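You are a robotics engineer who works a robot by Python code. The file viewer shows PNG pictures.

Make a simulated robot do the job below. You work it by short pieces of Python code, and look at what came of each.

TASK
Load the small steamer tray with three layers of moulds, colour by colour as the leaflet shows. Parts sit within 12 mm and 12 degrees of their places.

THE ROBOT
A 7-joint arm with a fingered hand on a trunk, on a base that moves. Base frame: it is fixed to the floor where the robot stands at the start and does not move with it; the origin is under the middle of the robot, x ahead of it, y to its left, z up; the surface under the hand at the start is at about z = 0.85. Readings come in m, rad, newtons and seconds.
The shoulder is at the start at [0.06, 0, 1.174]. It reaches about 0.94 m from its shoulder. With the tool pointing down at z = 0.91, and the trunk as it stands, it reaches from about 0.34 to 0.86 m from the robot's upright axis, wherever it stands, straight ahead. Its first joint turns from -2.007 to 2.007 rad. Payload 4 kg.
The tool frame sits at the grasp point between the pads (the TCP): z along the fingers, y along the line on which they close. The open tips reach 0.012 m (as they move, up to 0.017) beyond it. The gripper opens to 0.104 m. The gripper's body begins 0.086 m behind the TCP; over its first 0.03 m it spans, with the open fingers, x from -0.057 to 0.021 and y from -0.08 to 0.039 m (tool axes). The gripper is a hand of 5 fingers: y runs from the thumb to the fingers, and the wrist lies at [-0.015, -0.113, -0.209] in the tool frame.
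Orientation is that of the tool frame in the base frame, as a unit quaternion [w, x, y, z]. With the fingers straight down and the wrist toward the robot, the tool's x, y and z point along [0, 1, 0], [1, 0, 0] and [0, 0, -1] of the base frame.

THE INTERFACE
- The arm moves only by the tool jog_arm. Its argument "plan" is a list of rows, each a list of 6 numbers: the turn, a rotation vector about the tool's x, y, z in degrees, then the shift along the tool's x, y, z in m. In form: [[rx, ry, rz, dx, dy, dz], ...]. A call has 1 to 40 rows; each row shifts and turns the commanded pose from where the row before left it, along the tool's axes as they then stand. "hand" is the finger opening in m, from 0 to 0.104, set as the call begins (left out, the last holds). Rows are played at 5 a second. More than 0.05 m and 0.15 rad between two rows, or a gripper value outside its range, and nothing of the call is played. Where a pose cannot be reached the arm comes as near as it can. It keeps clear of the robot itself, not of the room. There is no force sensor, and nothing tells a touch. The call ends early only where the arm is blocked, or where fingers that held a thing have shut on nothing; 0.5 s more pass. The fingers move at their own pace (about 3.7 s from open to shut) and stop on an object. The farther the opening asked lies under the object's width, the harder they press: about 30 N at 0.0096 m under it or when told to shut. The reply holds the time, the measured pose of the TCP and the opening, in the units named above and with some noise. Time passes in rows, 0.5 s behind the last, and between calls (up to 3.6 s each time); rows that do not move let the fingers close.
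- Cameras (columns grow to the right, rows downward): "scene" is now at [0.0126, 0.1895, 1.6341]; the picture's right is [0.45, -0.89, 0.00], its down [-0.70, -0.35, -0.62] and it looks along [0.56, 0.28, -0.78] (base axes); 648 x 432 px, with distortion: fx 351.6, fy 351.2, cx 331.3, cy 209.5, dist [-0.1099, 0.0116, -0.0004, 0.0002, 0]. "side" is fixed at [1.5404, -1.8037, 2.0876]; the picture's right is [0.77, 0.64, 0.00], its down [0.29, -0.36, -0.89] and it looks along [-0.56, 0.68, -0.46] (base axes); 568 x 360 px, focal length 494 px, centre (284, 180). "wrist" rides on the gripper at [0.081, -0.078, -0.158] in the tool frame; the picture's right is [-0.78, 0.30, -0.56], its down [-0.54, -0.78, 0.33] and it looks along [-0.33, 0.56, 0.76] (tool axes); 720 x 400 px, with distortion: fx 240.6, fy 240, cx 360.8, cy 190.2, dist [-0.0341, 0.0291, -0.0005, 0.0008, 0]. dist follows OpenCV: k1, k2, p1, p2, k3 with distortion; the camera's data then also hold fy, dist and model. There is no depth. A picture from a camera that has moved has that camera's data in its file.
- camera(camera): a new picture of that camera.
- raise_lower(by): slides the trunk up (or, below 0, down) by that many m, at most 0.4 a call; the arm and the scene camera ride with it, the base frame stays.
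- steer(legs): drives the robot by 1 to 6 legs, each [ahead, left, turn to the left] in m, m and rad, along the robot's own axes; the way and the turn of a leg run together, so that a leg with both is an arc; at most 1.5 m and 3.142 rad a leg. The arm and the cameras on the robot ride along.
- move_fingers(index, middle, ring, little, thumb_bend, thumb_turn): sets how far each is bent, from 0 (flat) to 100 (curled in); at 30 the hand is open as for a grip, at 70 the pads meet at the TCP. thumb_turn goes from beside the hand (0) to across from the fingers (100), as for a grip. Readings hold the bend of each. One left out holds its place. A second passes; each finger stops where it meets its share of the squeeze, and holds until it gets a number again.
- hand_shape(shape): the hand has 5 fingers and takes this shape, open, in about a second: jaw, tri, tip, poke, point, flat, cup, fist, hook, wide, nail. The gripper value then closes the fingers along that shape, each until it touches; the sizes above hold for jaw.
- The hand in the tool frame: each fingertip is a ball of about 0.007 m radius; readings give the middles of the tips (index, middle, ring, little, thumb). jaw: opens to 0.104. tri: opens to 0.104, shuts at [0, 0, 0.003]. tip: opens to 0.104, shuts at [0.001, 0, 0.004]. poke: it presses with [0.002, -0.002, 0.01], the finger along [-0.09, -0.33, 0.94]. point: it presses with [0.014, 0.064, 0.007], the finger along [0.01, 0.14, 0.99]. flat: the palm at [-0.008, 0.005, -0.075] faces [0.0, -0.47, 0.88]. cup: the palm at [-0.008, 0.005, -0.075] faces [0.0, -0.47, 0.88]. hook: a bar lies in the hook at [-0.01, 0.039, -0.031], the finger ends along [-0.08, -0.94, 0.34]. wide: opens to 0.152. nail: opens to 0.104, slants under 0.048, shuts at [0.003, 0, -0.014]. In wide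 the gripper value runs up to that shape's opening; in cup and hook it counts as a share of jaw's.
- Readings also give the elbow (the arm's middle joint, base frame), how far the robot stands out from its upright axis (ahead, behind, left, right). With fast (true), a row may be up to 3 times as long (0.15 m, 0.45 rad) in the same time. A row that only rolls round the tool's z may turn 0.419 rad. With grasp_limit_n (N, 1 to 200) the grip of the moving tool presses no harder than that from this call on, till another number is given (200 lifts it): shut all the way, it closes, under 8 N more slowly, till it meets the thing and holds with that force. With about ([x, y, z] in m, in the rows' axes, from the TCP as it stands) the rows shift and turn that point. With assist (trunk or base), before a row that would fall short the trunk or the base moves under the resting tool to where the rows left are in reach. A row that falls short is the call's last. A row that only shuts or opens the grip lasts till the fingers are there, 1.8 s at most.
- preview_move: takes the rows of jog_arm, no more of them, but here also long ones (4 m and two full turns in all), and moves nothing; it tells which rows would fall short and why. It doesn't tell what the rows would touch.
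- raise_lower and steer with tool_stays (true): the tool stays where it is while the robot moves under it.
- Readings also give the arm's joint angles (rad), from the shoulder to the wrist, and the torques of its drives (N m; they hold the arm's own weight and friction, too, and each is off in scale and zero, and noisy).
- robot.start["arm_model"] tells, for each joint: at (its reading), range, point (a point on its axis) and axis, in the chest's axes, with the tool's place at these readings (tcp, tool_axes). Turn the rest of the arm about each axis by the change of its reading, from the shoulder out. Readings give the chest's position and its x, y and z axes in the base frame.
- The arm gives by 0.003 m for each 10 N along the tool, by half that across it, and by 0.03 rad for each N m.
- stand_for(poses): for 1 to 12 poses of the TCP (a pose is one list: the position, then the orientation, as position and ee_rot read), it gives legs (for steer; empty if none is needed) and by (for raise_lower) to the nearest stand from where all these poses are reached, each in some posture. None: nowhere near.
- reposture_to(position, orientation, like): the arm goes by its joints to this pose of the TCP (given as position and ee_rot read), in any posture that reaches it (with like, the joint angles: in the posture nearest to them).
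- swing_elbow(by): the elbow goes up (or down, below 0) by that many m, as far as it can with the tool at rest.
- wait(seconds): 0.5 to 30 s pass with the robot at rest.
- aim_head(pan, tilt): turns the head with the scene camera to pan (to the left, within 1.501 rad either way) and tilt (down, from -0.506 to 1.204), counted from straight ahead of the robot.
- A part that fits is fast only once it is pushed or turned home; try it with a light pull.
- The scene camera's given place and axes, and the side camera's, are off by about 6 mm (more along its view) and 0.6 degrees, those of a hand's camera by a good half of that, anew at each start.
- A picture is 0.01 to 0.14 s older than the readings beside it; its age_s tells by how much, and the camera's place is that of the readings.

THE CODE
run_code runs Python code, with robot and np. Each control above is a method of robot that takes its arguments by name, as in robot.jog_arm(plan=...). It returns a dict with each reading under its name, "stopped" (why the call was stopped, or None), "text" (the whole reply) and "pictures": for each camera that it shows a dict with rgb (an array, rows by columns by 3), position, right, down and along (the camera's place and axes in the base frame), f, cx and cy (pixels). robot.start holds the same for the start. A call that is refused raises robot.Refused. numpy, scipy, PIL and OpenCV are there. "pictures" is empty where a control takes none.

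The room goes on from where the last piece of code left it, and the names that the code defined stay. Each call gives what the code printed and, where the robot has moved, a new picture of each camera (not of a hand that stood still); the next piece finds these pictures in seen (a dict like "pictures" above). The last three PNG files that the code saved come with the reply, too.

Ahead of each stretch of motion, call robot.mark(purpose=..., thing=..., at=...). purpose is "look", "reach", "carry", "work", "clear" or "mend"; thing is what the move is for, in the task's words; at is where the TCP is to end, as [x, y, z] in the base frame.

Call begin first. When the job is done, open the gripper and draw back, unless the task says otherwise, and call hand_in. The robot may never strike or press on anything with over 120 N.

Request:
begin()

```text
The code runs in /workdir/runs/start0.
time: 0.0
position: [0.5508, -0.0192, 1.1524]
ee_rot: [-0.001, 0.707, 0.707, -0.001]
gripper_width: 0.1037
shape: jaw
bend: [30.0, 30.0, 30.0, 30.0, 30.0, 97.0]
fingertips: [[0.0061, 0.0585, 0.0029], [-0.0106, 0.0591, 0.0042], [-0.0277, 0.059, -0.0002], [-0.0427, 0.0571, -0.0192], [-0.0005, -0.0591, 0.0021]]
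joint angles: [0.056, 0.183, -0.04, 1.85, 0.141, 0.468, -0.197]
joint torques: [-0.58, -8.23, -1.61, -7.71, 0.09, -1.09, 0.05]
elbow: [0.1242, -0.0046, 1.5145]
trunk travel left (down, up): [-0.754, 0.236]
robot x, y, heading: [-0.0025, -0.0006, 0.001]
stands out: [0.626, 0.276, 0.276, 0.276]
chest position: [0.0018, 0.0003, 1.173]
chest axes: [[1.0, 0.0, -0.0011], [0.0, 1.0, -0.0006], [0.0011, 0.0006, 1.0]]
head pan, tilt: [0.468, 0.899]
at 0 s; pictures: scene, wrist, side
```

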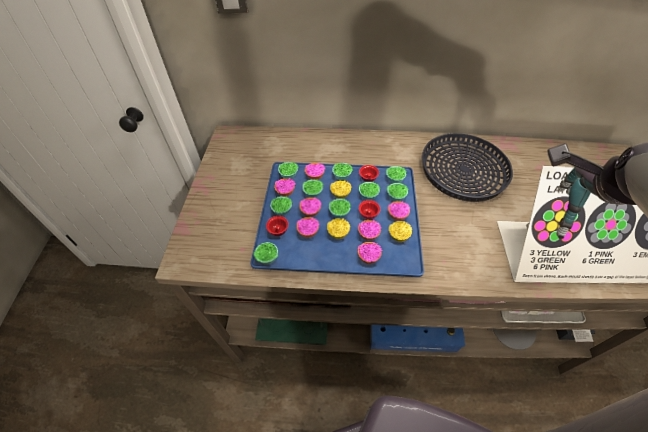

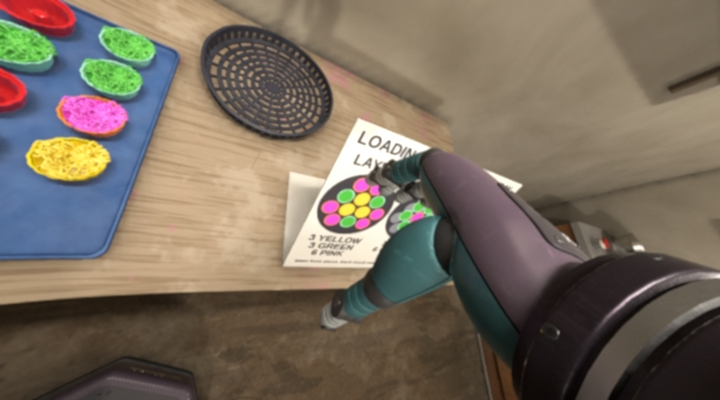

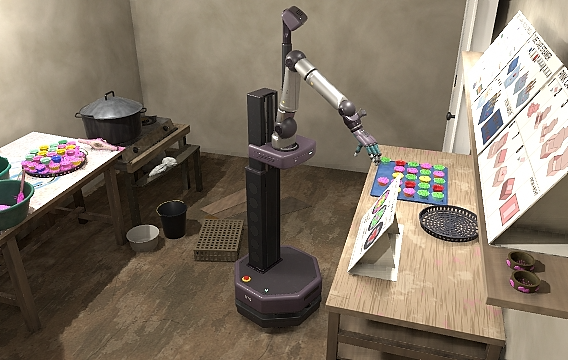

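```python
from PIL import Image
import cv2
print(robot.start.keys())
print(robot.start['arm_model'])
for k,p in robot.start['pictures'].items():
    print(k,{a:(b if a!='rgb' else b.shape) for a,b in p.items()})
def save(p,name,box=None,s=3):
    im=Image.fromarray(p['rgb'] if isinstance(p,dict) else p)
    if box: im=im.crop(box)
    im=im.resize((int(im.width*s),int(im.height*s)),Image.LANCZOS)
    im.save(name)
P=robot.start['pictures']
save(P['scene'],'a.png',(230,120,648,300),3.5)
save(P['wrist'],'b.png',(270,100,540,280),4)
save(P['side'],'c.png',(330,0,568,320),4)
```

```text
dict_keys(['stopped', 'text', 'time', 'position', 'ee_rot', 'gripper_width', 'shape', 'bend', 'fingertips', 'joint angles', 'joint torques', 'elbow', 'trunk travel left (down, up)', 'robot x, y, heading', 'stands out', 'chest position', 'chest axes', 'head pan, tilt', 'pictures', 'arm_model'])
{'at': [0.05655, 0.18343, -0.03979, 1.84987, 0.14102, 0.46862, -0.19792], 'range': [[-1.95477, 1.95477], [-0.31416, 2.70526], [-2.56563, 2.56563], [0.03491, 2.6529], [-2.86234, 2.86234], [-2.00713, 2.00713], [-3.00197, 3.00197]], 'point': [[0.0588, -0.0006, -0.0998], [0.0587, -0.0007, 0.0002], [0.0777, -0.0018, 0.1034], [0.1221, -0.0045, 0.3444], [0.2219, -0.0144, 0.2945], [0.434, -0.0354, 0.1886], [0.4762, -0.0354, 0.1327]], 'axis': [[0.0011, 0.0006, -1.0], [0.0565, 0.9984, 0.0006], [0.181, -0.0109, 0.9834], [0.0955, 0.9954, -0.0066], [0.8911, -0.0885, -0.4451], [0.1569, 0.9804, 0.1193], [0.6027, 0.0006, -0.7979]], 'slides': [False, False, False, False, False, False, False], 'tcp': [0.5477, -0.0203, -0.0205], 'tool_axes': [[0.0, 1.0, 0.0007], [1.0, 0.0, 0.0012], [0.0012, 0.0007, -1.0]]}
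scene {'position': array([0.0126, 0.1895, 1.6341]), 'right': array([ 0.4504, -0.8928,  0.    ]), 'down': array([-0.6993, -0.3528, -0.6217]), 'along': array([ 0.5551,  0.28  , -0.7832]), 'f': 351.6, 'cx': 331.3, 'cy': 209.5, 'fy': 351.2, 'dist': array([-0.1099,  0.0116, -0.0004,  0.0002,  0.    ]), 'model': 'radial', 'age_s': 0.039, 'rgb': (432, 648, 3)}
wrist {'position': array([0.4725, 0.0619, 1.3129]), 'right': array([ 0.2967, -0.7768,  0.5554]), 'down': array([-0.777 , -0.5346, -0.3324]), 'along': array([ 0.5551, -0.333 , -0.7623]), 'f': 240.6, 'cx': 360.8, 'cy': 190.2, 'fy': 240.0, 'dist': array([-0.0341,  0.0291, -0.0005,  0.0008,  0.    ]), 'model': 'radial', 'age_s': 0.046, 'rgb': (400, 720, 3)}
side {'position': array([ 1.5404, -1.8037,  2.0876]), 'right': array([0.7712, 0.6366, 0.    ]), 'down': array([ 0.2942, -0.3564, -0.8868]), 'along': array([-0.5646,  0.6839, -0.4622]), 'f': 494.5, 'cx': 284.0, 'cy': 180.0, 'age_s': 0.03, 'rgb': (360, 568, 3)}
at 0 s; pictures: a.png, b.png, c.png
```

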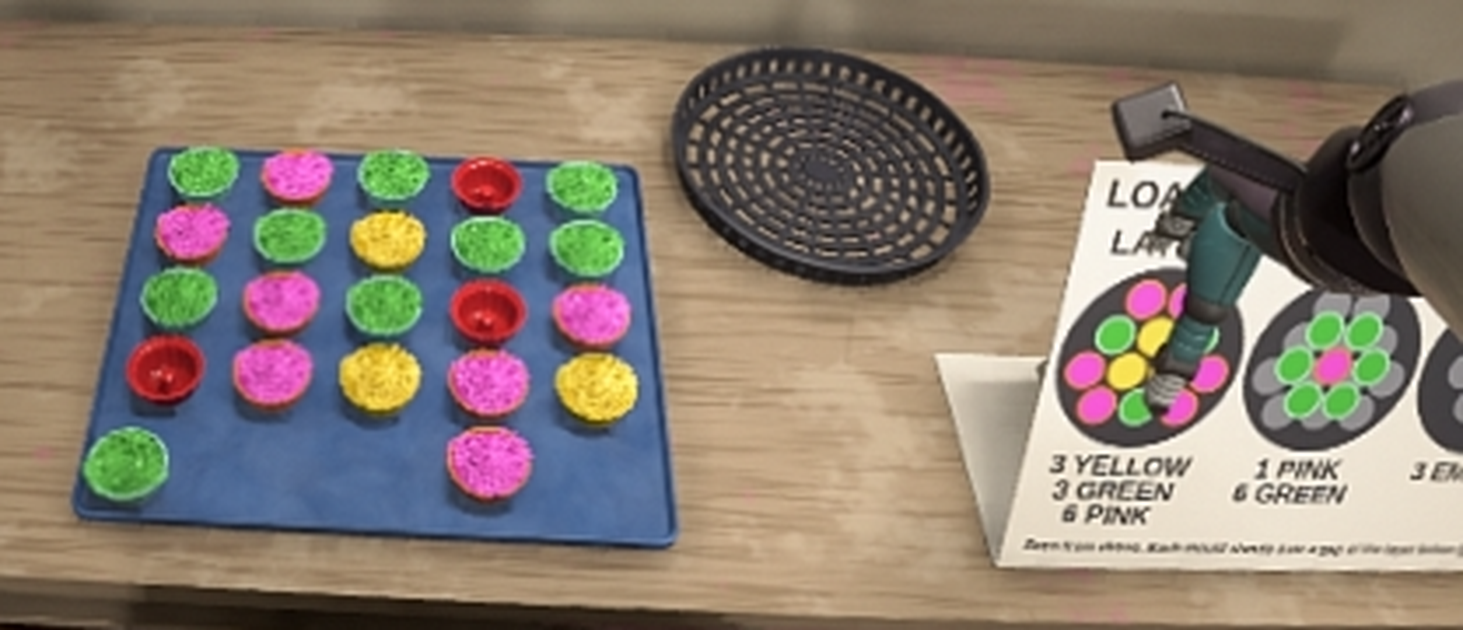

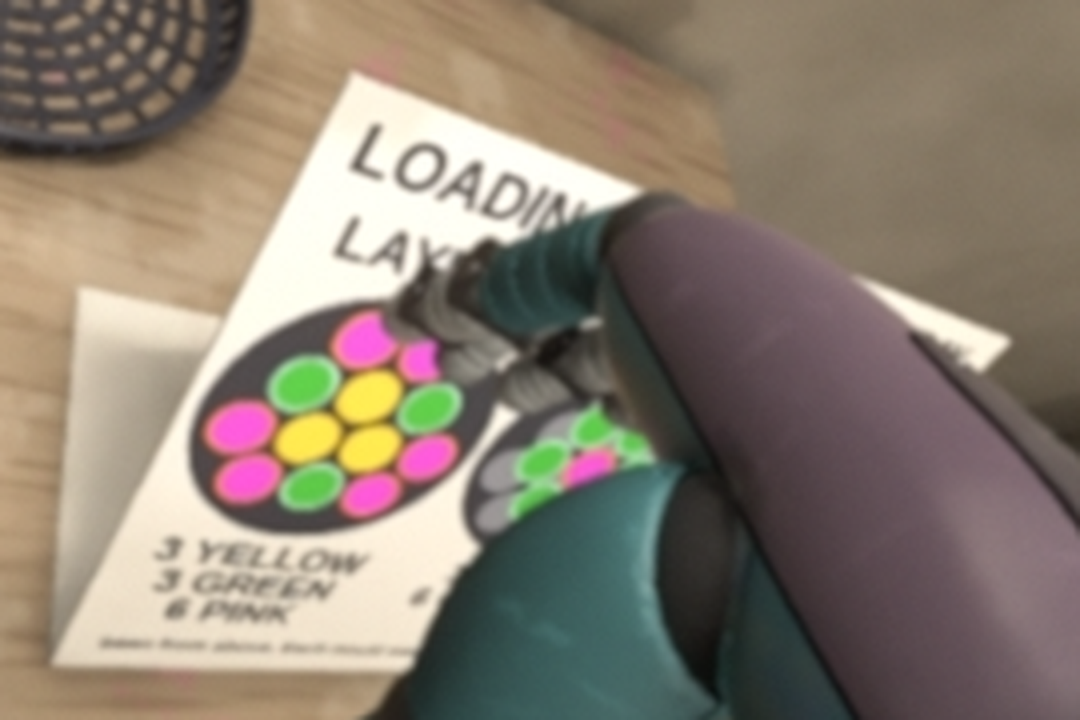

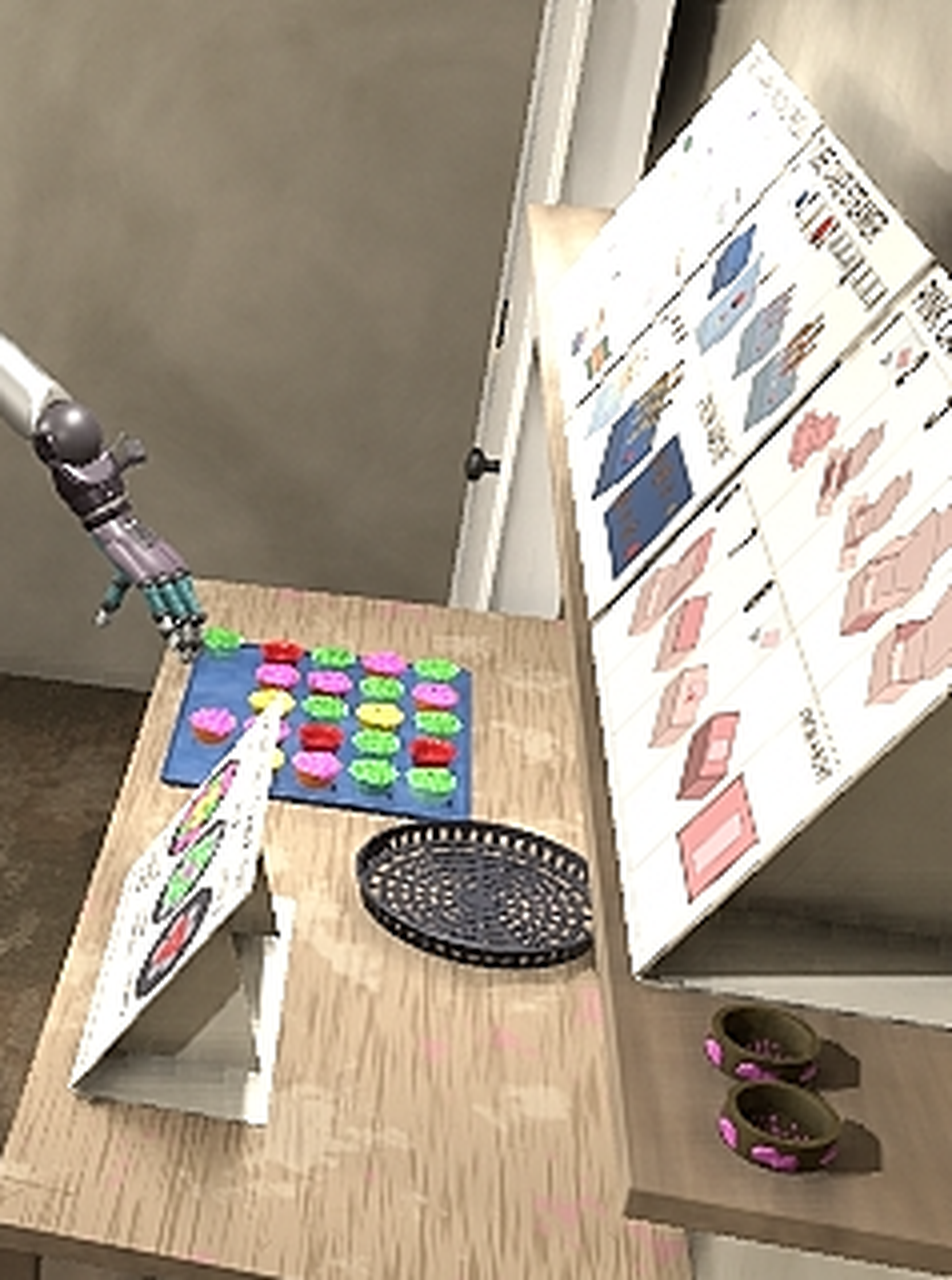

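```python
from scipy.spatial.transform import Rotation as Rot
def Kd(p):
    K=np.array([[p['f'],0,p['cx']],[0,p.get('fy',p['f']),p['cy']],[0,0,1.]])
    d=np.array(p.get('dist',np.zeros(5)),float)
    return K,d
def Rc(p): return np.array([p['right'],p['down'],p['along']])
def ray(p,uv):
    K,d=Kd(p); uv=np.array(uv,float).reshape(-1,1,2)
    n=cv2.undistortPointsIter(uv,K,d,None,None,(cv2.TERM_CRITERIA_COUNT|cv2.TERM_CRITERIA_EPS,50,1e-9)).reshape(-1,2)
    v=np.c_[n,np.ones(len(n))]@Rc(p)
    return v/np.linalg.norm(v,axis=1,keepdims=True)
def onz(p,uv,z):
    v=ray(p,uv); o=np.array(p['position'])
    return o+v*((z-o[2])/v[:,2])[:,None]
def proj(p,X):
    K,d=Kd(p); X=(np.array(X,float).reshape(-1,3)-p['position'])@Rc(p).T
    return cv2.projectPoints(X,np.zeros(3),np.zeros(3),K,d)[0].reshape(-1,2)
def tri(obs):
    A=np.zeros((3,3));b=np.zeros(3)
    for p,uv in obs:
        v=ray(p,uv)[0];M=np.eye(3)-np.outer(v,v);A+=M;b+=M@p['position']
    X=np.linalg.solve(A,b)
    return X,[np.round(proj(p,X)[0]-uv,1) for p,uv in obs]
np.set_printoptions(precision=4,suppress=True,linewidth=150)
S,W,D=P['scene'],P['wrist'],P['side']
print('tray c',tri([(S,(466,169)),(W,(274,90)),(D,(451,226))]))
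print('yellow',tri([(S,(400.5,230.3)),(W,(68,158))]))
print('pink',tri([(S,(399.3,209.5)),(W,(92,114)),(D,(409,191))]))
print('green',tri([(S,(396.3,173)),(W,(127,44)),(D,(438,194.5))]))
print('mat corner',tri([(S,(423,276)),(W,(106,257)),(D,(370.5,195))]))
print('mat corner',tri([(S,(412,168)),(W,(180,50)),(D,(447.5,204.5))]))
print('leaf tl',tri([(S,(543.5,166)),(W,(358.5,118)),(D,(400,175))]))
print('leaf bl',tri([(S,(515.3,281.5)),(W,(283,266))]))
print('table corner',tri([(S,(155,279)),(D,(376,144.5))]))
print(onz(S,[(155,279),(217,126),(640,145),(640,299)],0.85))
```

```text
tray c (array([0.9105, 0.1608, 0.8494]), [array([-0.3, -0.1]), array([ 0.3, -0.9]), array([-0.5,  0.3])])
yellow (array([0.5631, 0.2663, 0.8874]), [array([-0.4, -0.8]), array([1.1, 1.8])])
pink (array([0.6306, 0.2944, 0.8814]), [array([-0.8, -0.4]), array([3.3, 2.4]), array([ 0.1, -0.3])])
green (array([0.76  , 0.3498, 0.8822]), [array([-0.4, -0.8]), array([1.6, 2.2]), array([-0.1, -0.1])])
mat corner (array([0.4799, 0.1703, 0.8555]), [array([-0.1, -0.6]), array([-0.1, -0.1]), array([-0.3,  0.1])])
mat corner (array([0.8262, 0.3179, 0.8627]), [array([-0.2, -1.5]), array([0.2, 2.7]), array([-0.1,  0. ])])
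leaf tl (array([0.7064, 0.0108, 1.1093]), [array([0.6, 0.3]), array([-0.9,  3.4]), array([ 1. , -0.6])])
leaf bl (array([ 0.5641, -0.047 ,  0.8583]), [array([-0.2, -0.1]), array([0.3, 0.1])])
table corner (array([0.1664, 0.7681, 0.8494]), [array([-0. , -0.1]), array([-0.1,  0. ])])
[[ 0.166   0.7673  0.85  ]
 [ 0.7255  1.0087  0.85  ]
 [ 1.3663 -0.426   0.85  ]
 [ 0.6632 -0.3759  0.85  ]]
at 0 s; pictures: none, as the robot has not moved
```

```python
def cam(name,n=1):
    ps=[robot.camera(camera=name) for _ in range(n)]
    pp=[r['pictures'][name] for r in ps]
    p=dict(pp[-1]); p['rgb']=np.clip(np.mean([q['rgb'].astype(float) for q in pp],0)+.5,0,255).astype(np.uint8)
    for k in ['position','right','down','along']: p[k]=np.mean([q[k] for q in pp],0)
    return p
r=robot.camera(camera='scene'); print(r['text']); print({a:b for a,b in r['pictures']['scene'].items() if a!='rgb'})
S0=cam('scene',6);W0=cam('wrist',6);D0=cam('side',6)
TH=np.radians(23.4)
U=np.array([np.cos(TH),np.sin(TH),0]);V=np.array([-np.sin(TH),np.cos(TH),0]);Z=np.array([0,0,1.])
T2B=np.array([U,V,Z]).T
def tb(x): return np.array(x,float)@T2B.T
def bt(x): return np.array(x,float)@T2B
def ortho(p,z,u0,u1,v0,v1,res=0.0005,grid=0.05):
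    us=np.arange(u1,u0,-res);vs=np.arange(v1,v0,-res)
    uu,vv=np.meshgrid(us,vs,indexing='ij')
    X=tb(np.c_[uu.ravel(),vv.ravel(),np.full(uu.size,z)])
    K,d=Kd(p); Xc=(X-p['position'])@Rc(p).T
    x=Xc[:,0]/Xc[:,2];y=Xc[:,1]/Xc[:,2];r2=x*x+y*y
    k=1+d[0]*r2+d[1]*r2*r2
    xd=x*k+2*d[2]*x*y+d[3]*(r2+2*x*x);yd=y*k+d[2]*(r2+2*y*y)+2*d[3]*x*y
    mx=(K[0,0]*xd+K[0,2]);my=(K[1,1]*yd+K[1,2]);mx[Xc[:,2]<0.01]=-10
    im=cv2.remap(p['rgb'],mx.reshape(uu.shape).astype(np.float32),my.reshape(uu.shape).astype(np.float32),cv2.INTER_CUBIC)
    if grid:
        for u in np.arange(np.ceil(u0/grid)*grid,u1,grid):
            y=int(round((u1-u)/res));cv2.line(im,(0,y),(12,y),(255,255,255),1);cv2.putText(im,'%.2f'%u,(14,y+4),0,0.4,(255,255,255),1)
        for v in np.arange(np.ceil(v0/grid)*grid,v1,grid):
            x=int(round((v1-v)/res));cv2.line(im,(x,0),(x,12),(255,255,255),1);cv2.putText(im,'%.2f'%v,(x-15,25),0,0.4,(255,255,255),1)
    return im
Image.fromarray(ortho(S0,0.883,0.43,1.1,-0.4,0.45,0.0007)).save('a.png')
Image.fromarray(ortho(W0,0.883,0.43,1.1,-0.4,0.45,0.0007)).save('b.png')
save(D0,'c.png',(200,120,568,360),4)
```

```text
taken
{'position': array([0.0126, 0.1895, 1.6341]), 'right': array([ 0.4504, -0.8928,  0.    ]), 'down': array([-0.6993, -0.3528, -0.6217]), 'along': array([ 0.5551,  0.28  , -0.7832]), 'f': 351.6, 'cx': 331.3, 'cy': 209.5, 'fy': 351.2, 'dist': array([-0.1099,  0.0116, -0.0004,  0.0002,  0.    ]), 'model': 'radial', 'age_s': 0.039}
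at 0 s; pictures: a.png, b.png, c.png
```

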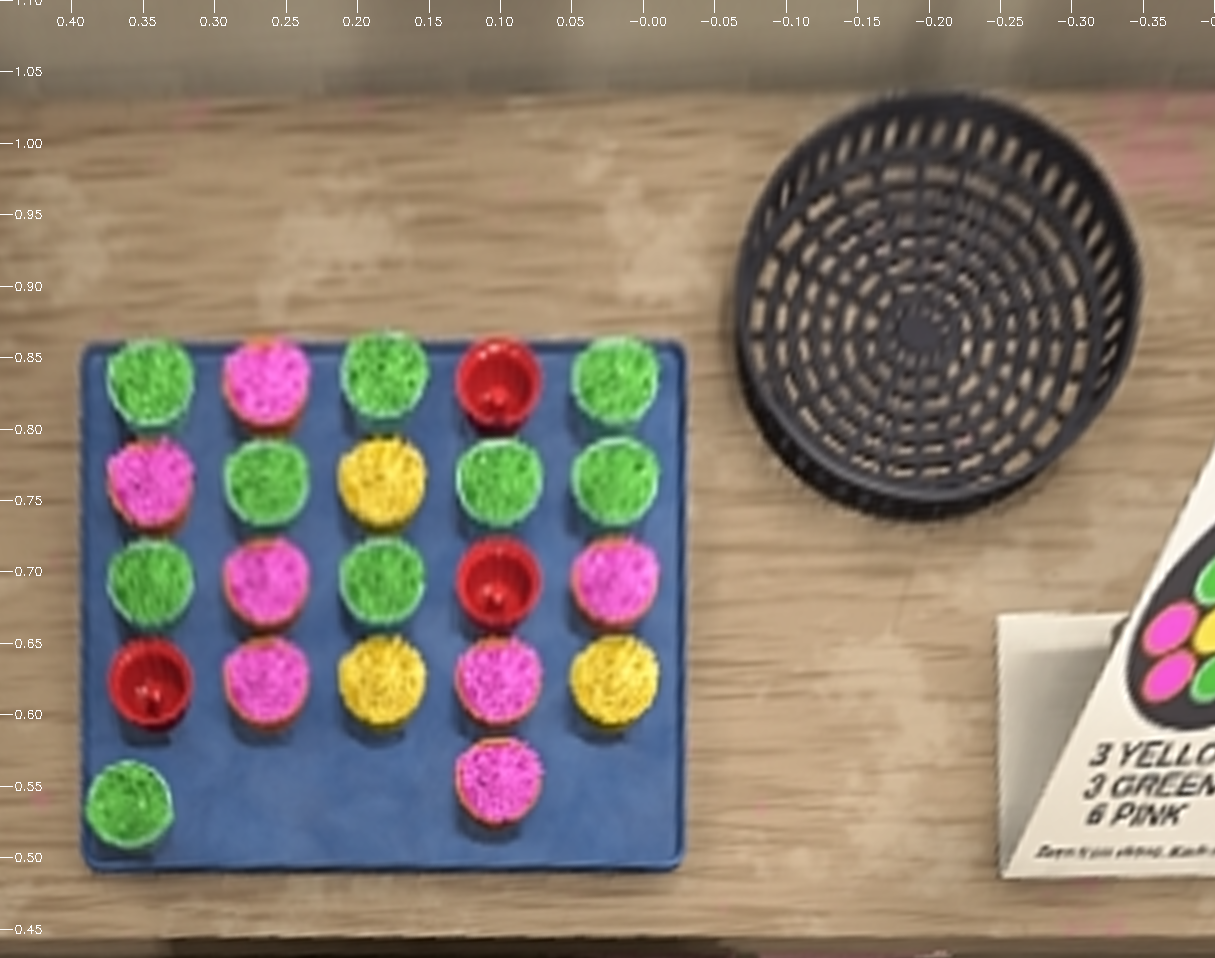

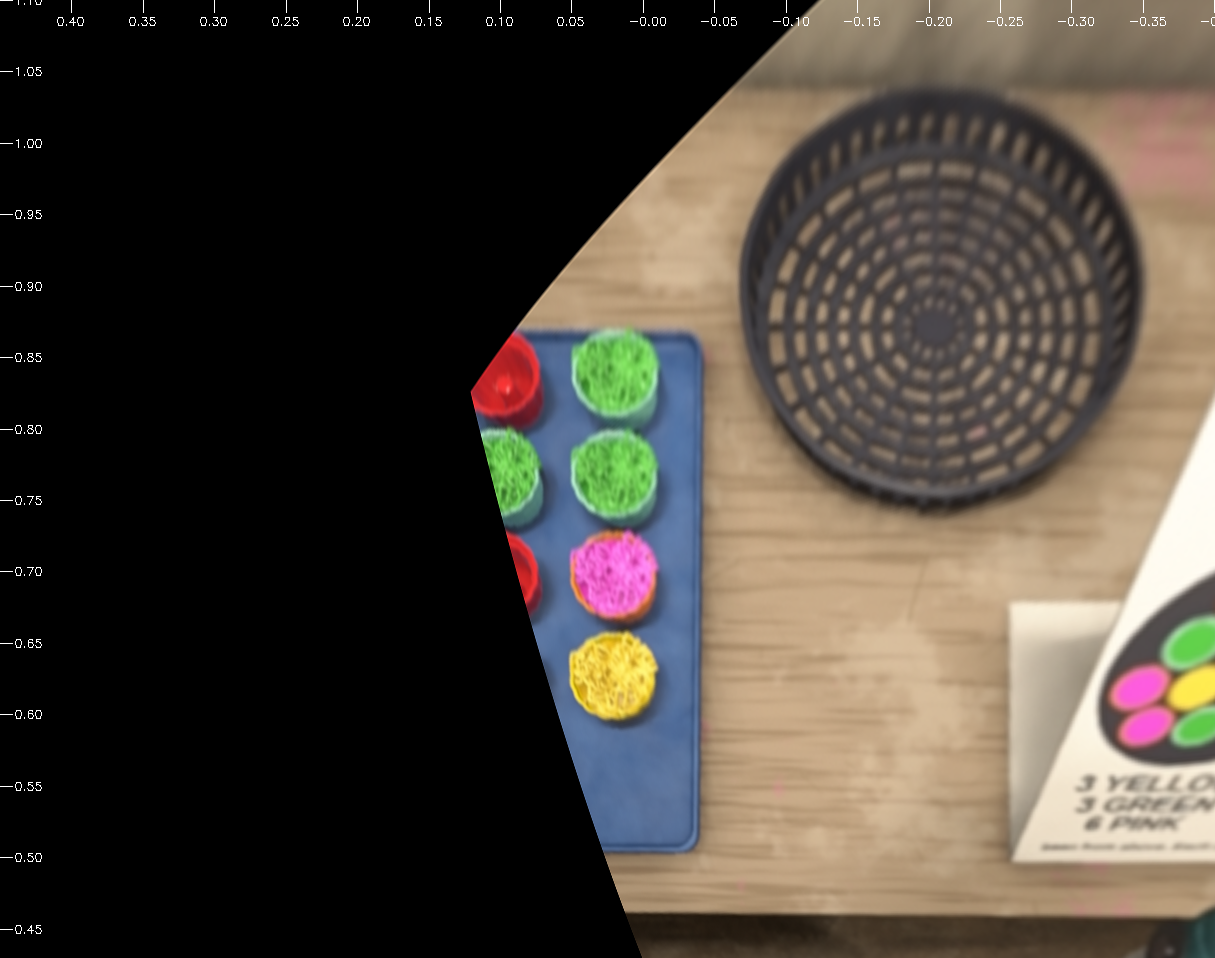

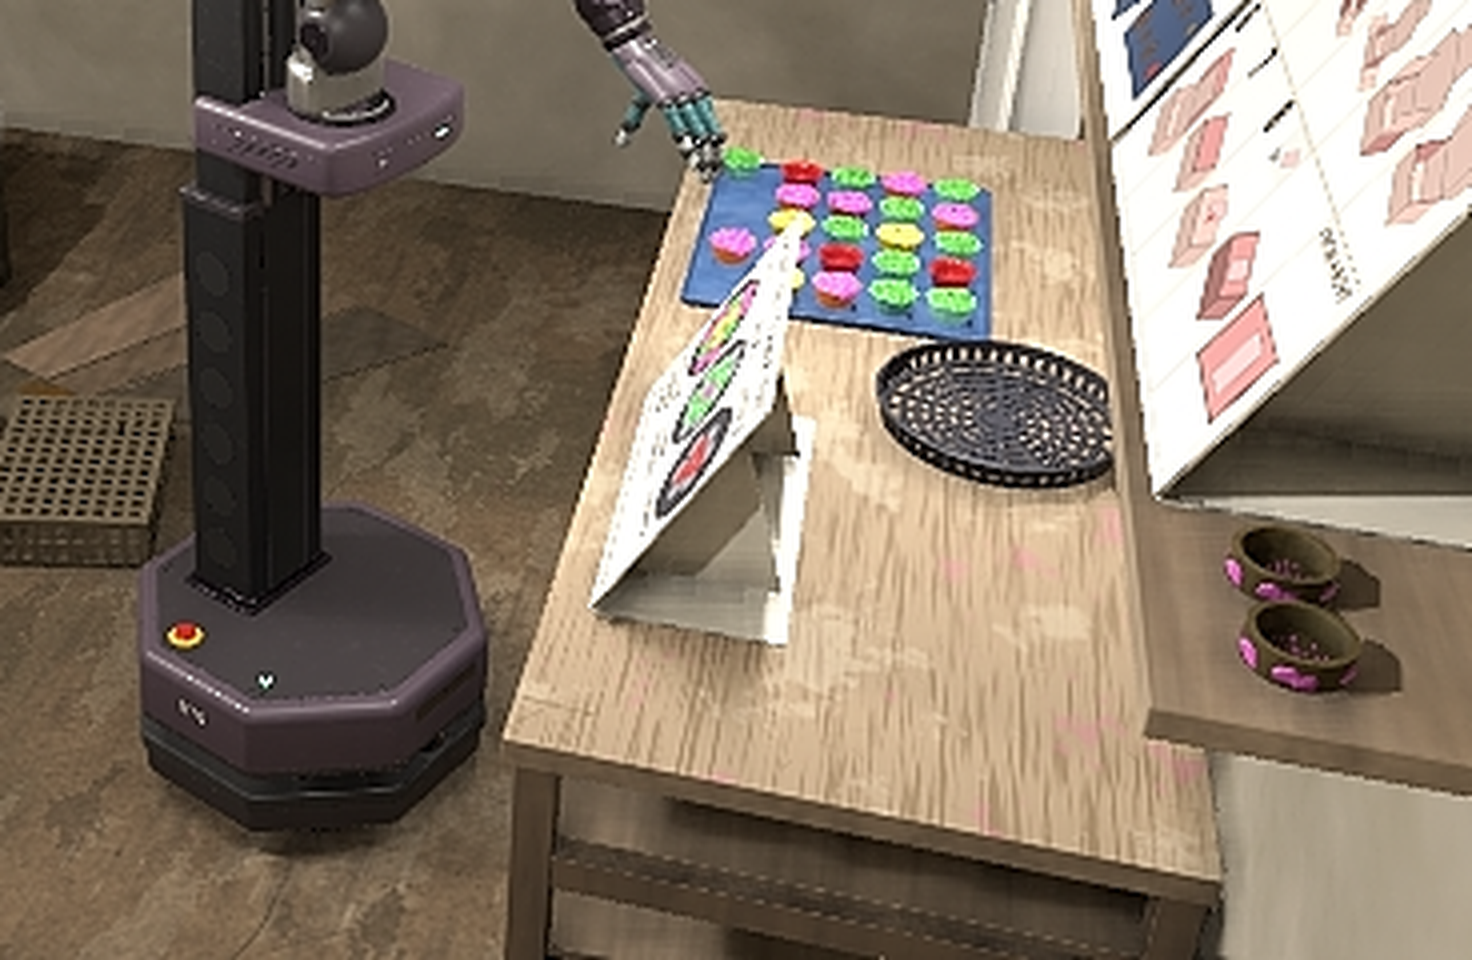

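```python
for z in [1.35,1.4,1.45,1.5,1.55,1.6]:
    print(z,bt(onz(D0,[(463,52),(487,298)],z)).ravel())
# bracket on wall
def onu(p,uv,u):
    v=bt(ray(p,uv));o=bt(p['position']);return o+v*((u-o[0])/v[:,0])[:,None]
print(onu(S0,[(231,12),(330,0),(500,0)],1.08), onu(W0,[(668,88)],1.08))
print('lower shelves',onu(S0,[(204,313),(400,325),(228,345),(400,354),(240,362),(564,373)],0.49))
print('leg feet',bt(onz(S0,[(240,362),(564,373)],0)))
AM=robot.start['arm_model']
q0=np.array(AM['at']);PT=np.array(AM['point']);AX=np.array(AM['axis']);AX/=np.linalg.norm(AX,axis=1,keepdims=True);RG=np.array(AM['range'])
tcp0=np.array(AM['tcp']);R0=np.array(AM['tool_axes']).T
def rv(a,t):
    K=np.array([[0,-a[2],a[1]],[a[2],0,-a[0]],[-a[1],a[0],0]]);return np.eye(3)+np.sin(t)*K+(1-np.cos(t))*K@K
def fk(q):
    R=np.eye(3);t=np.zeros(3);pts=[];axs=[]
    for i in range(7):
        p=R@PT[i]+t;a=R@AX[i];pts.append(p);axs.append(a)
        Ri=rv(a,q[i]-q0[i]);R=Ri@R;t=Ri@(t-p)+p
    return R@tcp0+t,R@R0,np.array(pts),np.array(axs)
p_,R_,pts,axs=fk(np.zeros(7));print(p_,R_,pts,axs,sep='\n')
```

```text
1.35 [ 0.9127  1.117   1.35    0.8927 -1.3256  1.35  ]
1.4 [ 0.8981  0.8876  1.4     0.8795 -1.3895  1.4   ]
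1.45 [ 0.8835  0.6582  1.45    0.8662 -1.4533  1.45  ]
1.5 [ 0.8689  0.4288  1.5     0.853  -1.5171  1.5   ]
1.55 [ 0.8543  0.1994  1.55    0.8397 -1.5809  1.55  ]
1.6 [ 0.8397 -0.03    1.6     0.8265 -1.6447  1.6   ]
[[ 1.08    0.507   1.2446]
 [ 1.08    0.2309  1.2778]
 [ 1.08   -0.2175  1.3016]] [[ 1.08   -1.4193  1.3681]]
lower shelves [[ 0.49    0.6065  0.5537]
 [ 0.49   -0.0238  0.5564]
 [ 0.49    0.6092  0.2159]
 [ 0.49   -0.0742  0.2426]
 [ 0.49    0.6165 -0.0442]
 [ 0.49   -0.8895 -0.0178]]
leg feet [[ 0.4794  0.6047  0.    ]
 [ 0.4857 -0.8781  0.    ]]
[0.093  0.0138 0.9357]
[[ 0.0001 -0.7994  0.6009]
 [ 1.     -0.0003 -0.0005]
 [ 0.0006  0.6009  0.7994]]
[[ 0.0588 -0.0006 -0.0998]
 [ 0.0587 -0.0007  0.0002]
 [ 0.0586 -0.0007  0.1051]
 [ 0.0584 -0.0009  0.3502]
 [ 0.0583 -0.0009  0.4622]
 [ 0.058  -0.001   0.7002]
 [ 0.0579 -0.0011  0.7703]]
[[ 0.0011  0.0006 -1.    ]
 [-0.      1.      0.0005]
 [-0.0011 -0.0006  1.    ]
 [-0.      1.      0.0005]
 [-0.0011 -0.0006  1.    ]
 [-0.      1.      0.0006]
 [-0.0012 -0.0006  1.    ]]
at 0 s; pictures: none, as the robot has not moved
```

```python
def Rtool(psi,ty=0,tx=0):
    # table-frame orientation; psi = direction thumb->fingers (deg from u); ty,tx: tilt about tool y, x
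    c,s=np.cos(np.radians(psi)),np.sin(np.radians(psi))
    R=np.array([[-s,c,0],[c,s,0],[0,0,-1.]]).T
    return R@Rot.from_euler('y',ty,degrees=True).as_matrix()@Rot.from_euler('x',tx,degrees=True).as_matrix()
def ik(p,R,qi,it=80):
    q=np.array(qi,float)
    for k in range(it):
        pp,RR,pts,axs=fk(q)
        e=np.r_[p-pp,0.3*Rot.from_matrix(R@RR.T).as_rotvec()]
        J=np.r_[np.cross(axs,pp-pts).T,0.3*axs.T]
        Ji=J.T@np.linalg.inv(J@J.T+1e-5*np.eye(6))
        g=np.zeros(7);g[2]=-0.3*q[2]
        dq=Ji@e+(np.eye(7)-Ji@J)@g*(k<it-10)
        dq*=min(1,0.3/np.abs(dq).max());q=np.clip(q+dq,RG[:,0],RG[:,1])
    return q,np.linalg.norm(e),pts
C=np.array([0.897,-0.208]);pch=0.063;hh=pch*3**.5/2;a3=pch/3**.5
tests={'Ptr':(C+[a3+hh,-pch/2],-68),'Ptl':(C+[a3+hh+.004,pch/2],-60),'Gr':(C+[a3,-pch],12),'Gl':(C+[a3,pch],-25),'Gb':(C+[-2*a3,0],-75),'Pr':(C+[-a3/2,-1.5*pch],0),'Pbl':(C+[-2*a3,pch],20),
 'm1':([.83,.345],45),'m2':([.535,.36],55),'m3':([.55,.1],48),'m4':([.55,.1],-45),'m5':([.62,.02],40),'m6':([.83,.02],-45),'m7':([.69,.02],-45)}
for vb in [-0.05,-0.1]:
  ch=np.array([0.185,vb,1.173]);print(vb)
  for k,(uv,ps) in tests.items():
    q,e,pts=ik(np.r_[uv,0.882]-ch,Rtool(ps),q0);pts=pts+ch
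    L=np.array([0.652,-0.27,1.11]);a,b=pts[3],pts[5];t=np.clip((L-a)@(b-a)/((b-a)@(b-a)),0,1)
    print(k,np.round(q,2),round(e,4),'wr',round(np.linalg.norm(pts[5]-pts[1]),3),'leaf',round(np.linalg.norm(a+t*(b-a)-L),3))
```

```text
-0.05
Ptr [ 0.13  1.62 -0.    0.14 -0.62  1.12  1.26] 0.0 wr 0.698 leaf 0.168
Ptl [ 0.05  1.48 -0.    0.42 -0.66  0.96  1.31] 0.0 wr 0.684 leaf 0.209
Gr [ 0.42  1.29  0.    0.82  0.68  0.6  -1.12] 0.0 wr 0.642 leaf 0.081
Gl [ 0.08  1.14 -0.05  1.14 -0.6   0.3   0.88] 0.0 wr 0.589 leaf 0.199
Gb [ 0.1   1.04 -0.    1.36 -0.97  0.75  1.95] 0.0 wr 0.545 leaf 0.192
Pr [ 0.48  1.15  0.    1.13  0.8   0.39 -1.15] 0.0 wr 0.592 leaf 0.066
Pbl [ 0.3   0.97  0.01  1.52  1.29  0.38 -1.82] 0.0 wr 0.508 leaf 0.093
m1 [-0.52  1.18  0.02  1.05  0.46  0.31 -0.66] 0.0 wr 0.605 leaf 0.444
m2 [-0.89  0.81  0.03  1.93 -0.05 -0.25 -0.01] 0.0 wr 0.399 leaf 0.535
m3 [-0.21  0.7   0.01  2.38 -0.65 -0.59  0.05] 0.0 wr 0.261 leaf 0.322
m4 [-0.8   0.73 -0.    2.2  -1.29  0.68  2.8 ] 0.0 wr 0.319 leaf 0.477
m5 [ 0.13  0.73  0.09  2.22 -0.93 -0.47  0.19] 0.0 wr 0.31 leaf 0.234
m6 [-0.28  1.   -0.    1.46 -1.08  0.63  1.95] 0.0 wr 0.521 leaf 0.347
m7 [-0.39  0.8  -0.01  1.96 -1.43  0.58  2.48] 0.0 wr 0.391 leaf 0.361
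-0.1
Ptr [ 0.06  1.56 -0.    0.27 -0.65  1.11  1.37] 0.0 wr 0.694 leaf 0.154
Ptl [-0.02  1.48 -0.    0.43 -0.68  1.    1.38] 0.0 wr 0.684 leaf 0.193
Gr [ 0.34  1.23  0.    0.94  0.71  0.51 -1.1 ] 0.0 wr 0.624 leaf 0.088
Gl [-0.    1.13 -0.03  1.16 -0.74  0.34  1.07] 0.0 wr 0.586 leaf 0.191
Gb [ 0.    1.04 -0.    1.37 -0.94  0.8   2.01] 0.0 wr 0.543 leaf 0.187
Pr [ 0.4   1.1   0.02  1.23  0.84  0.3  -1.15] 0.0 wr 0.571 leaf 0.071
Pbl [ 0.27  0.96  0.1   1.57  1.33  0.27 -1.83] 0.0 wr 0.496 leaf 0.089
m1 [-0.6   1.26  0.01  0.89  0.29  0.37 -0.42] 0.0 wr 0.632 leaf 0.417
m2 [-0.98  0.87  0.    1.79  0.1  -0.16 -0.08] 0.0 wr 0.439 leaf 0.526
m3 [-0.41  0.71  0.01  2.33 -0.48 -0.55  0.07] 0.0 wr 0.276 leaf 0.322
m4 [-0.9   0.77 -0.    2.08 -1.1   0.73  2.69] 0.0 wr 0.355 leaf 0.473
m5 [-0.1   0.73  0.02  2.22 -0.76 -0.48  0.2 ] 0.0 wr 0.312 leaf 0.234
m6 [-0.37  1.03 -0.    1.39 -1.01  0.7   1.95] 0.0 wr 0.537 leaf 0.338
m7 [-0.49  0.83 -0.    1.88 -1.28  0.64  2.42] 0.0 wr 0.411 leaf 0.358
at 0 s; pictures: none, as the robot has not moved
```

```python
d=tb([0.18,-0.07,0])[:2];th=TH
Vm=np.array([[np.sin(th),-(1-np.cos(th))],[1-np.cos(th),np.sin(th)]])/th
al=np.linalg.solve(Vm,d);print(al)
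robot.mark(purpose='reach',thing='moulds and steamer tray',at=list(map(float,tb([0.73,-0.09,1.152]))))
r=robot.steer(legs=[[float(al[0]),float(al[1]),float(th)]]);print(r['text'])
print(bt(np.r_[r['robot x, y, heading'][:2],0]),bt(r['position']))
robot.mark(purpose='look',thing='leaflet',at=list(map(float,r['position'])))
r=robot.aim_head(pan=-0.5,tilt=0.88);print(r['text'])
```

```text
[ 0.1918 -0.0323]
time: 2.0
position: [0.7008, 0.2127, 1.1532]
ee_rot: [0.001, 0.545, 0.839, -0.002]
gripper_width: 0.1037
shape: jaw
bend: [30.0, 30.0, 30.0, 30.0, 30.0, 97.0]
fingertips: [[0.0061, 0.0585, 0.0029], [-0.0106, 0.0591, 0.0042], [-0.0277, 0.059, -0.0002], [-0.0427, 0.0571, -0.0192], [-0.0005, -0.0591, 0.0021]]
joint angles: [0.056, 0.185, -0.04, 1.848, 0.14, 0.469, -0.197]
joint torques: [-0.75, -8.43, -1.32, -7.66, 0.1, -1.02, 0.03]
elbow: [0.3088, 0.0516, 1.5159]
trunk travel left (down, up): [-0.754, 0.236]
robot x, y, heading: [0.1922, 0.0048, 0.416]
stands out: [0.627, 0.276, 0.276, 0.276]
chest position: [0.1913, 0.0089, 1.1747]
chest axes: [[0.9138, 0.4062, -0.0013], [-0.4062, 0.9138, -0.0006], [0.001, 0.0011, 1.0]]
head pan, tilt: [0.468, 0.899]
[ 0.1783 -0.0719  0.    ] [ 0.7276 -0.0831  1.1532]
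time: 3.7
position: [0.7007, 0.2126, 1.1537]
ee_rot: [0.001, 0.545, 0.839, -0.002]
gripper_width: 0.1037
shape: jaw
bend: [30.0, 30.0, 30.0, 30.0, 30.0, 97.0]
fingertips: [[0.0061, 0.0585, 0.0029], [-0.0106, 0.0591, 0.0042], [-0.0277, 0.059, -0.0002], [-0.0427, 0.0571, -0.0192], [-0.0005, -0.0591, 0.0021]]
joint angles: [0.056, 0.183, -0.04, 1.85, 0.14, 0.469, -0.197]
joint torques: [-0.68, -8.03, -1.59, -7.41, 0.06, -1.04, 0.05]
elbow: [0.3068, 0.0552, 1.5163]
trunk travel left (down, up): [-0.754, 0.236]
robot x, y, heading: [0.1925, 0.0048, 0.416]
stands out: [0.626, 0.276, 0.276, 0.276]
chest position: [0.1913, 0.0088, 1.1747]
chest axes: [[0.9138, 0.4063, -0.0011], [-0.4063, 0.9138, -0.0005], [0.0008, 0.0009, 1.0]]
head pan, tilt: [-0.499, 0.88]
at 4 s; pictures: scene, wrist, side
```

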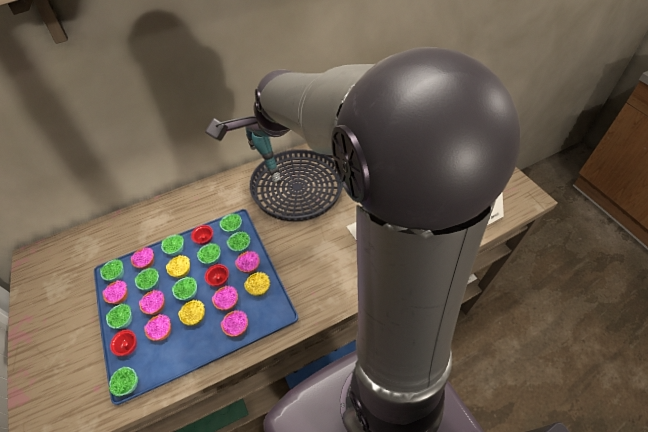

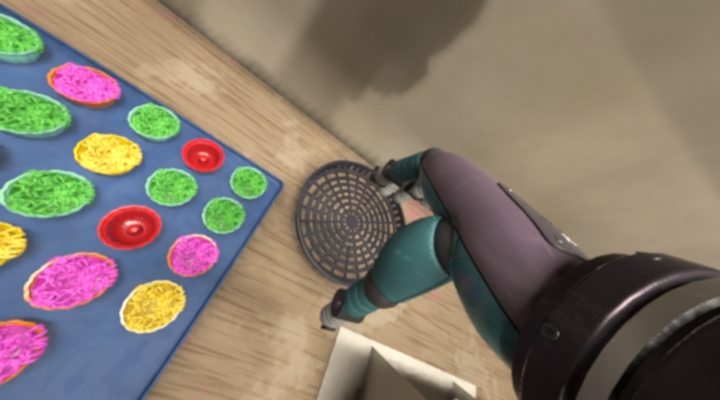

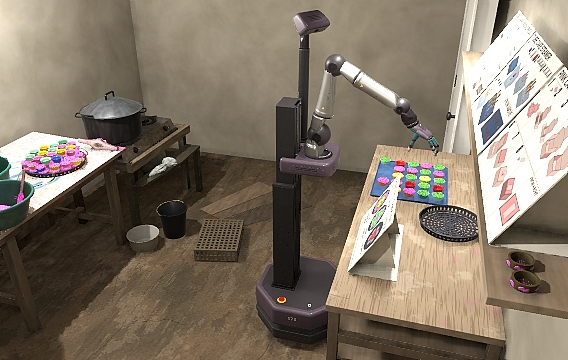

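```python
S1=cam('scene',3);W1=cam('wrist',3);D1=cam('side',1)
a=robot.camera(camera='scene')['pictures']['scene']['rgb'].astype(float);b=robot.camera(camera='scene')['pictures']['scene']['rgb'].astype(float);print(np.abs(a-b).mean())
print(bt(S1['position']),bt(W1['position']))
Image.fromarray(ortho(S1,0.883,0.48,1.08,-0.4,0.45,0.0006)).save('a.png')
Image.fromarray(ortho(W1,0.883,0.48,1.08,-0.4,0.45,0.0006)).save('b.png')
save(W0,'c.png',(0,0,200,200),5)
last=r
```

```text
0.800811614083219
[0.1894 0.0463 1.6357] [ 0.651  -0.003   1.3113]
at 4 s; pictures: a.png, b.png, c.png
```

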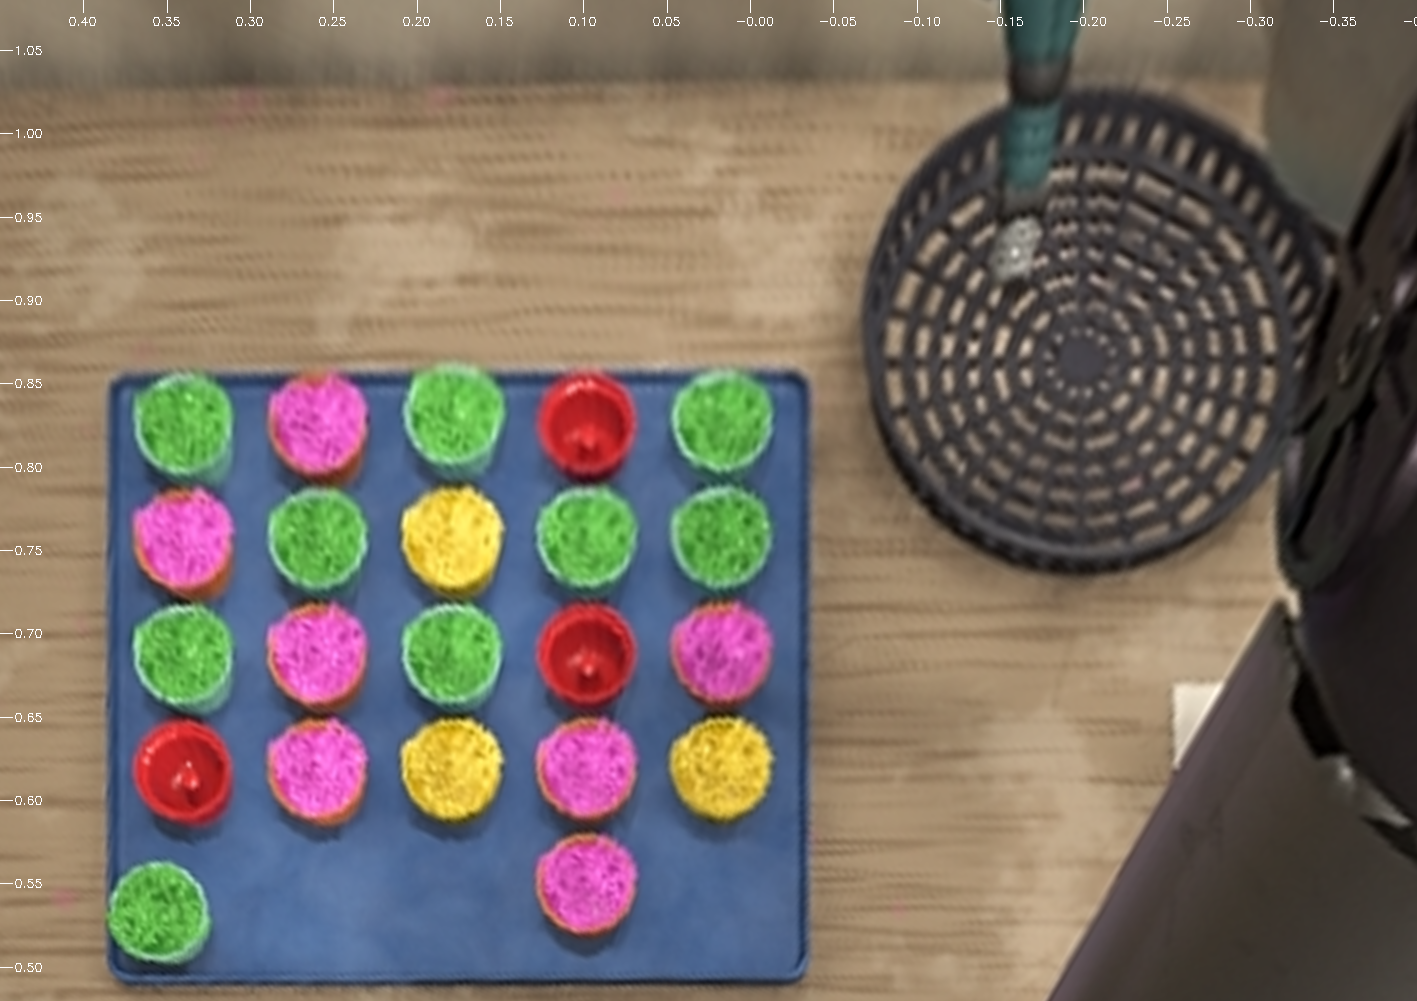

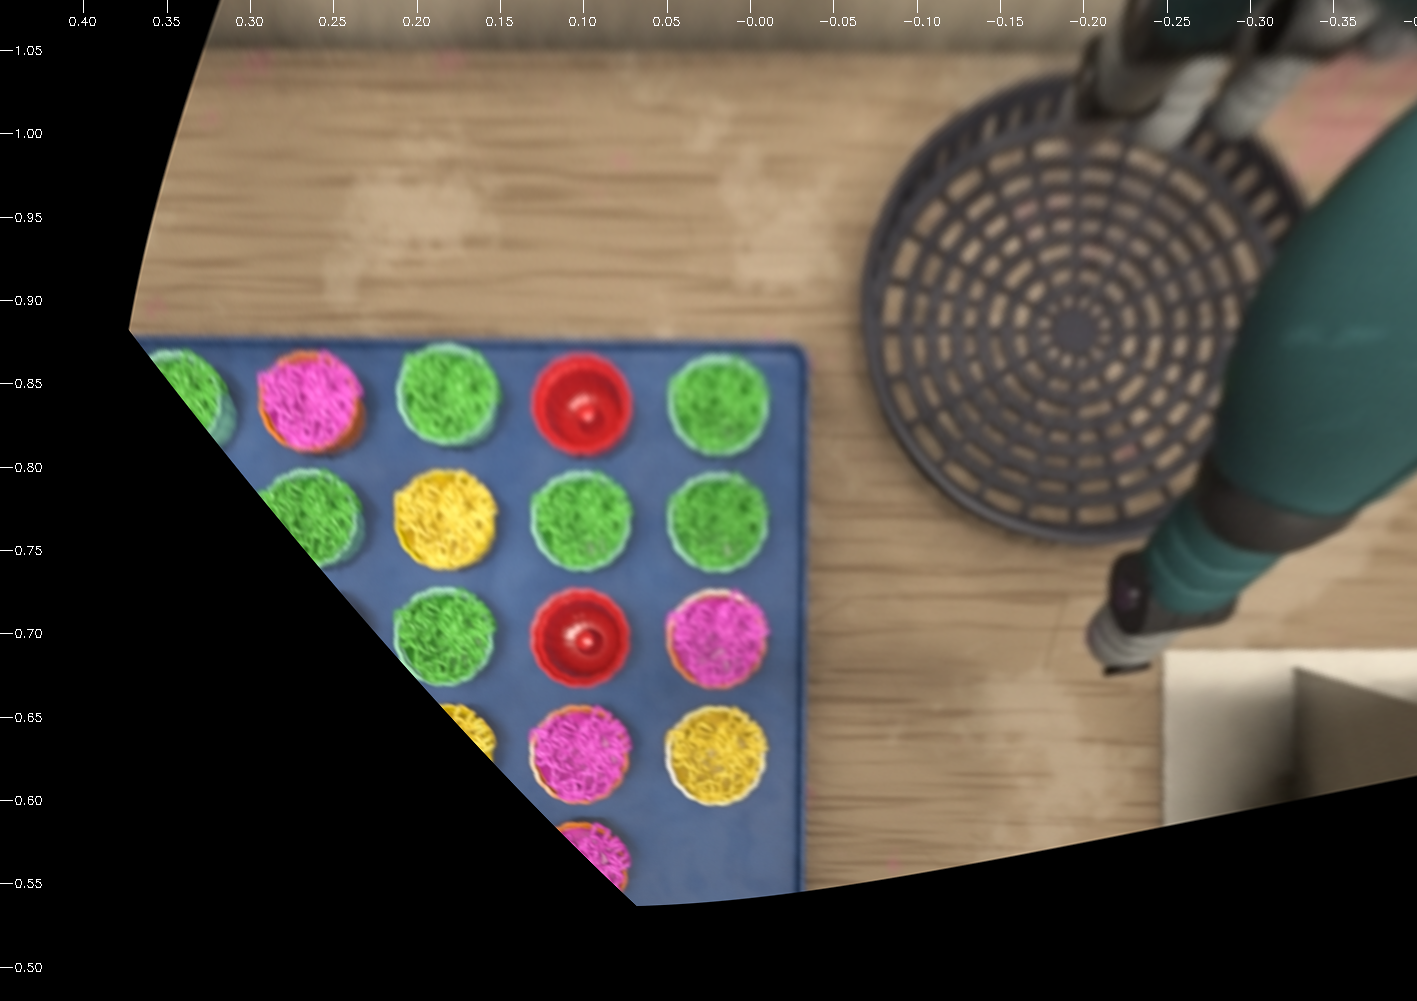

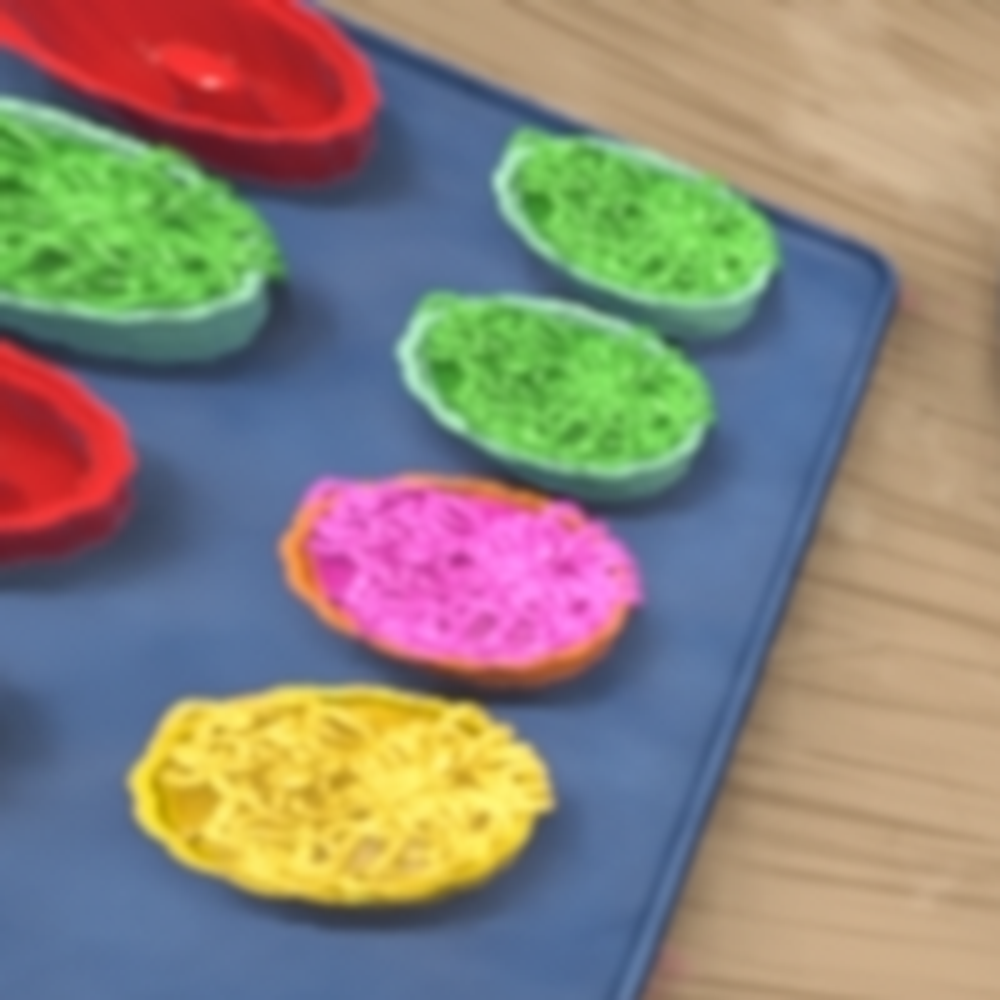

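```python
robot.mark(purpose='reach',thing='yellow mould',at=list(map(float,tb([0.626,0.02,0.88]))))
r=robot.hand_shape(shape='tip');print(r['text']);last=r
W2=cam('wrist',2);S2=cam('scene',2);D2=cam('side',2)
save(W2,'a.png',(280,100,600,380),3.5);save(S2,'b.png',(190,60,350,220),6);save(D2,'c.png',(385,90,455,170),12)
```

```text
time: 4.6
position: [0.7003, 0.2132, 1.1513]
ee_rot: [0.001, 0.545, 0.839, -0.002]
gripper_width: 0.0976
shape: tip
bend: [31.0, 90.0, 92.0, 92.0, 30.0, 97.0]
fingertips: [[0.0, 0.0576, 0.0016], [-0.0086, -0.0029, -0.0432], [-0.0245, -0.0079, -0.0511], [-0.0372, -0.0083, -0.0551], [-0.0005, -0.0591, 0.0021]]
joint angles: [0.056, 0.183, -0.04, 1.85, 0.14, 0.469, -0.197]
joint torques: [-0.58, -8.15, -1.41, -7.79, 0.07, -1.02, -0.01]
elbow: [0.3068, 0.0552, 1.5163]
trunk travel left (down, up): [-0.754, 0.236]
robot x, y, heading: [0.1924, 0.0048, 0.416]
stands out: [0.617, 0.276, 0.276, 0.276]
chest position: [0.1912, 0.0088, 1.1747]
chest axes: [[0.9138, 0.4063, -0.0011], [-0.4063, 0.9138, -0.0005], [0.0007, 0.0009, 1.0]]
head pan, tilt: [-0.499, 0.88]
at 5 s; pictures: scene, wrist, side, a.png, b.png, c.png
```

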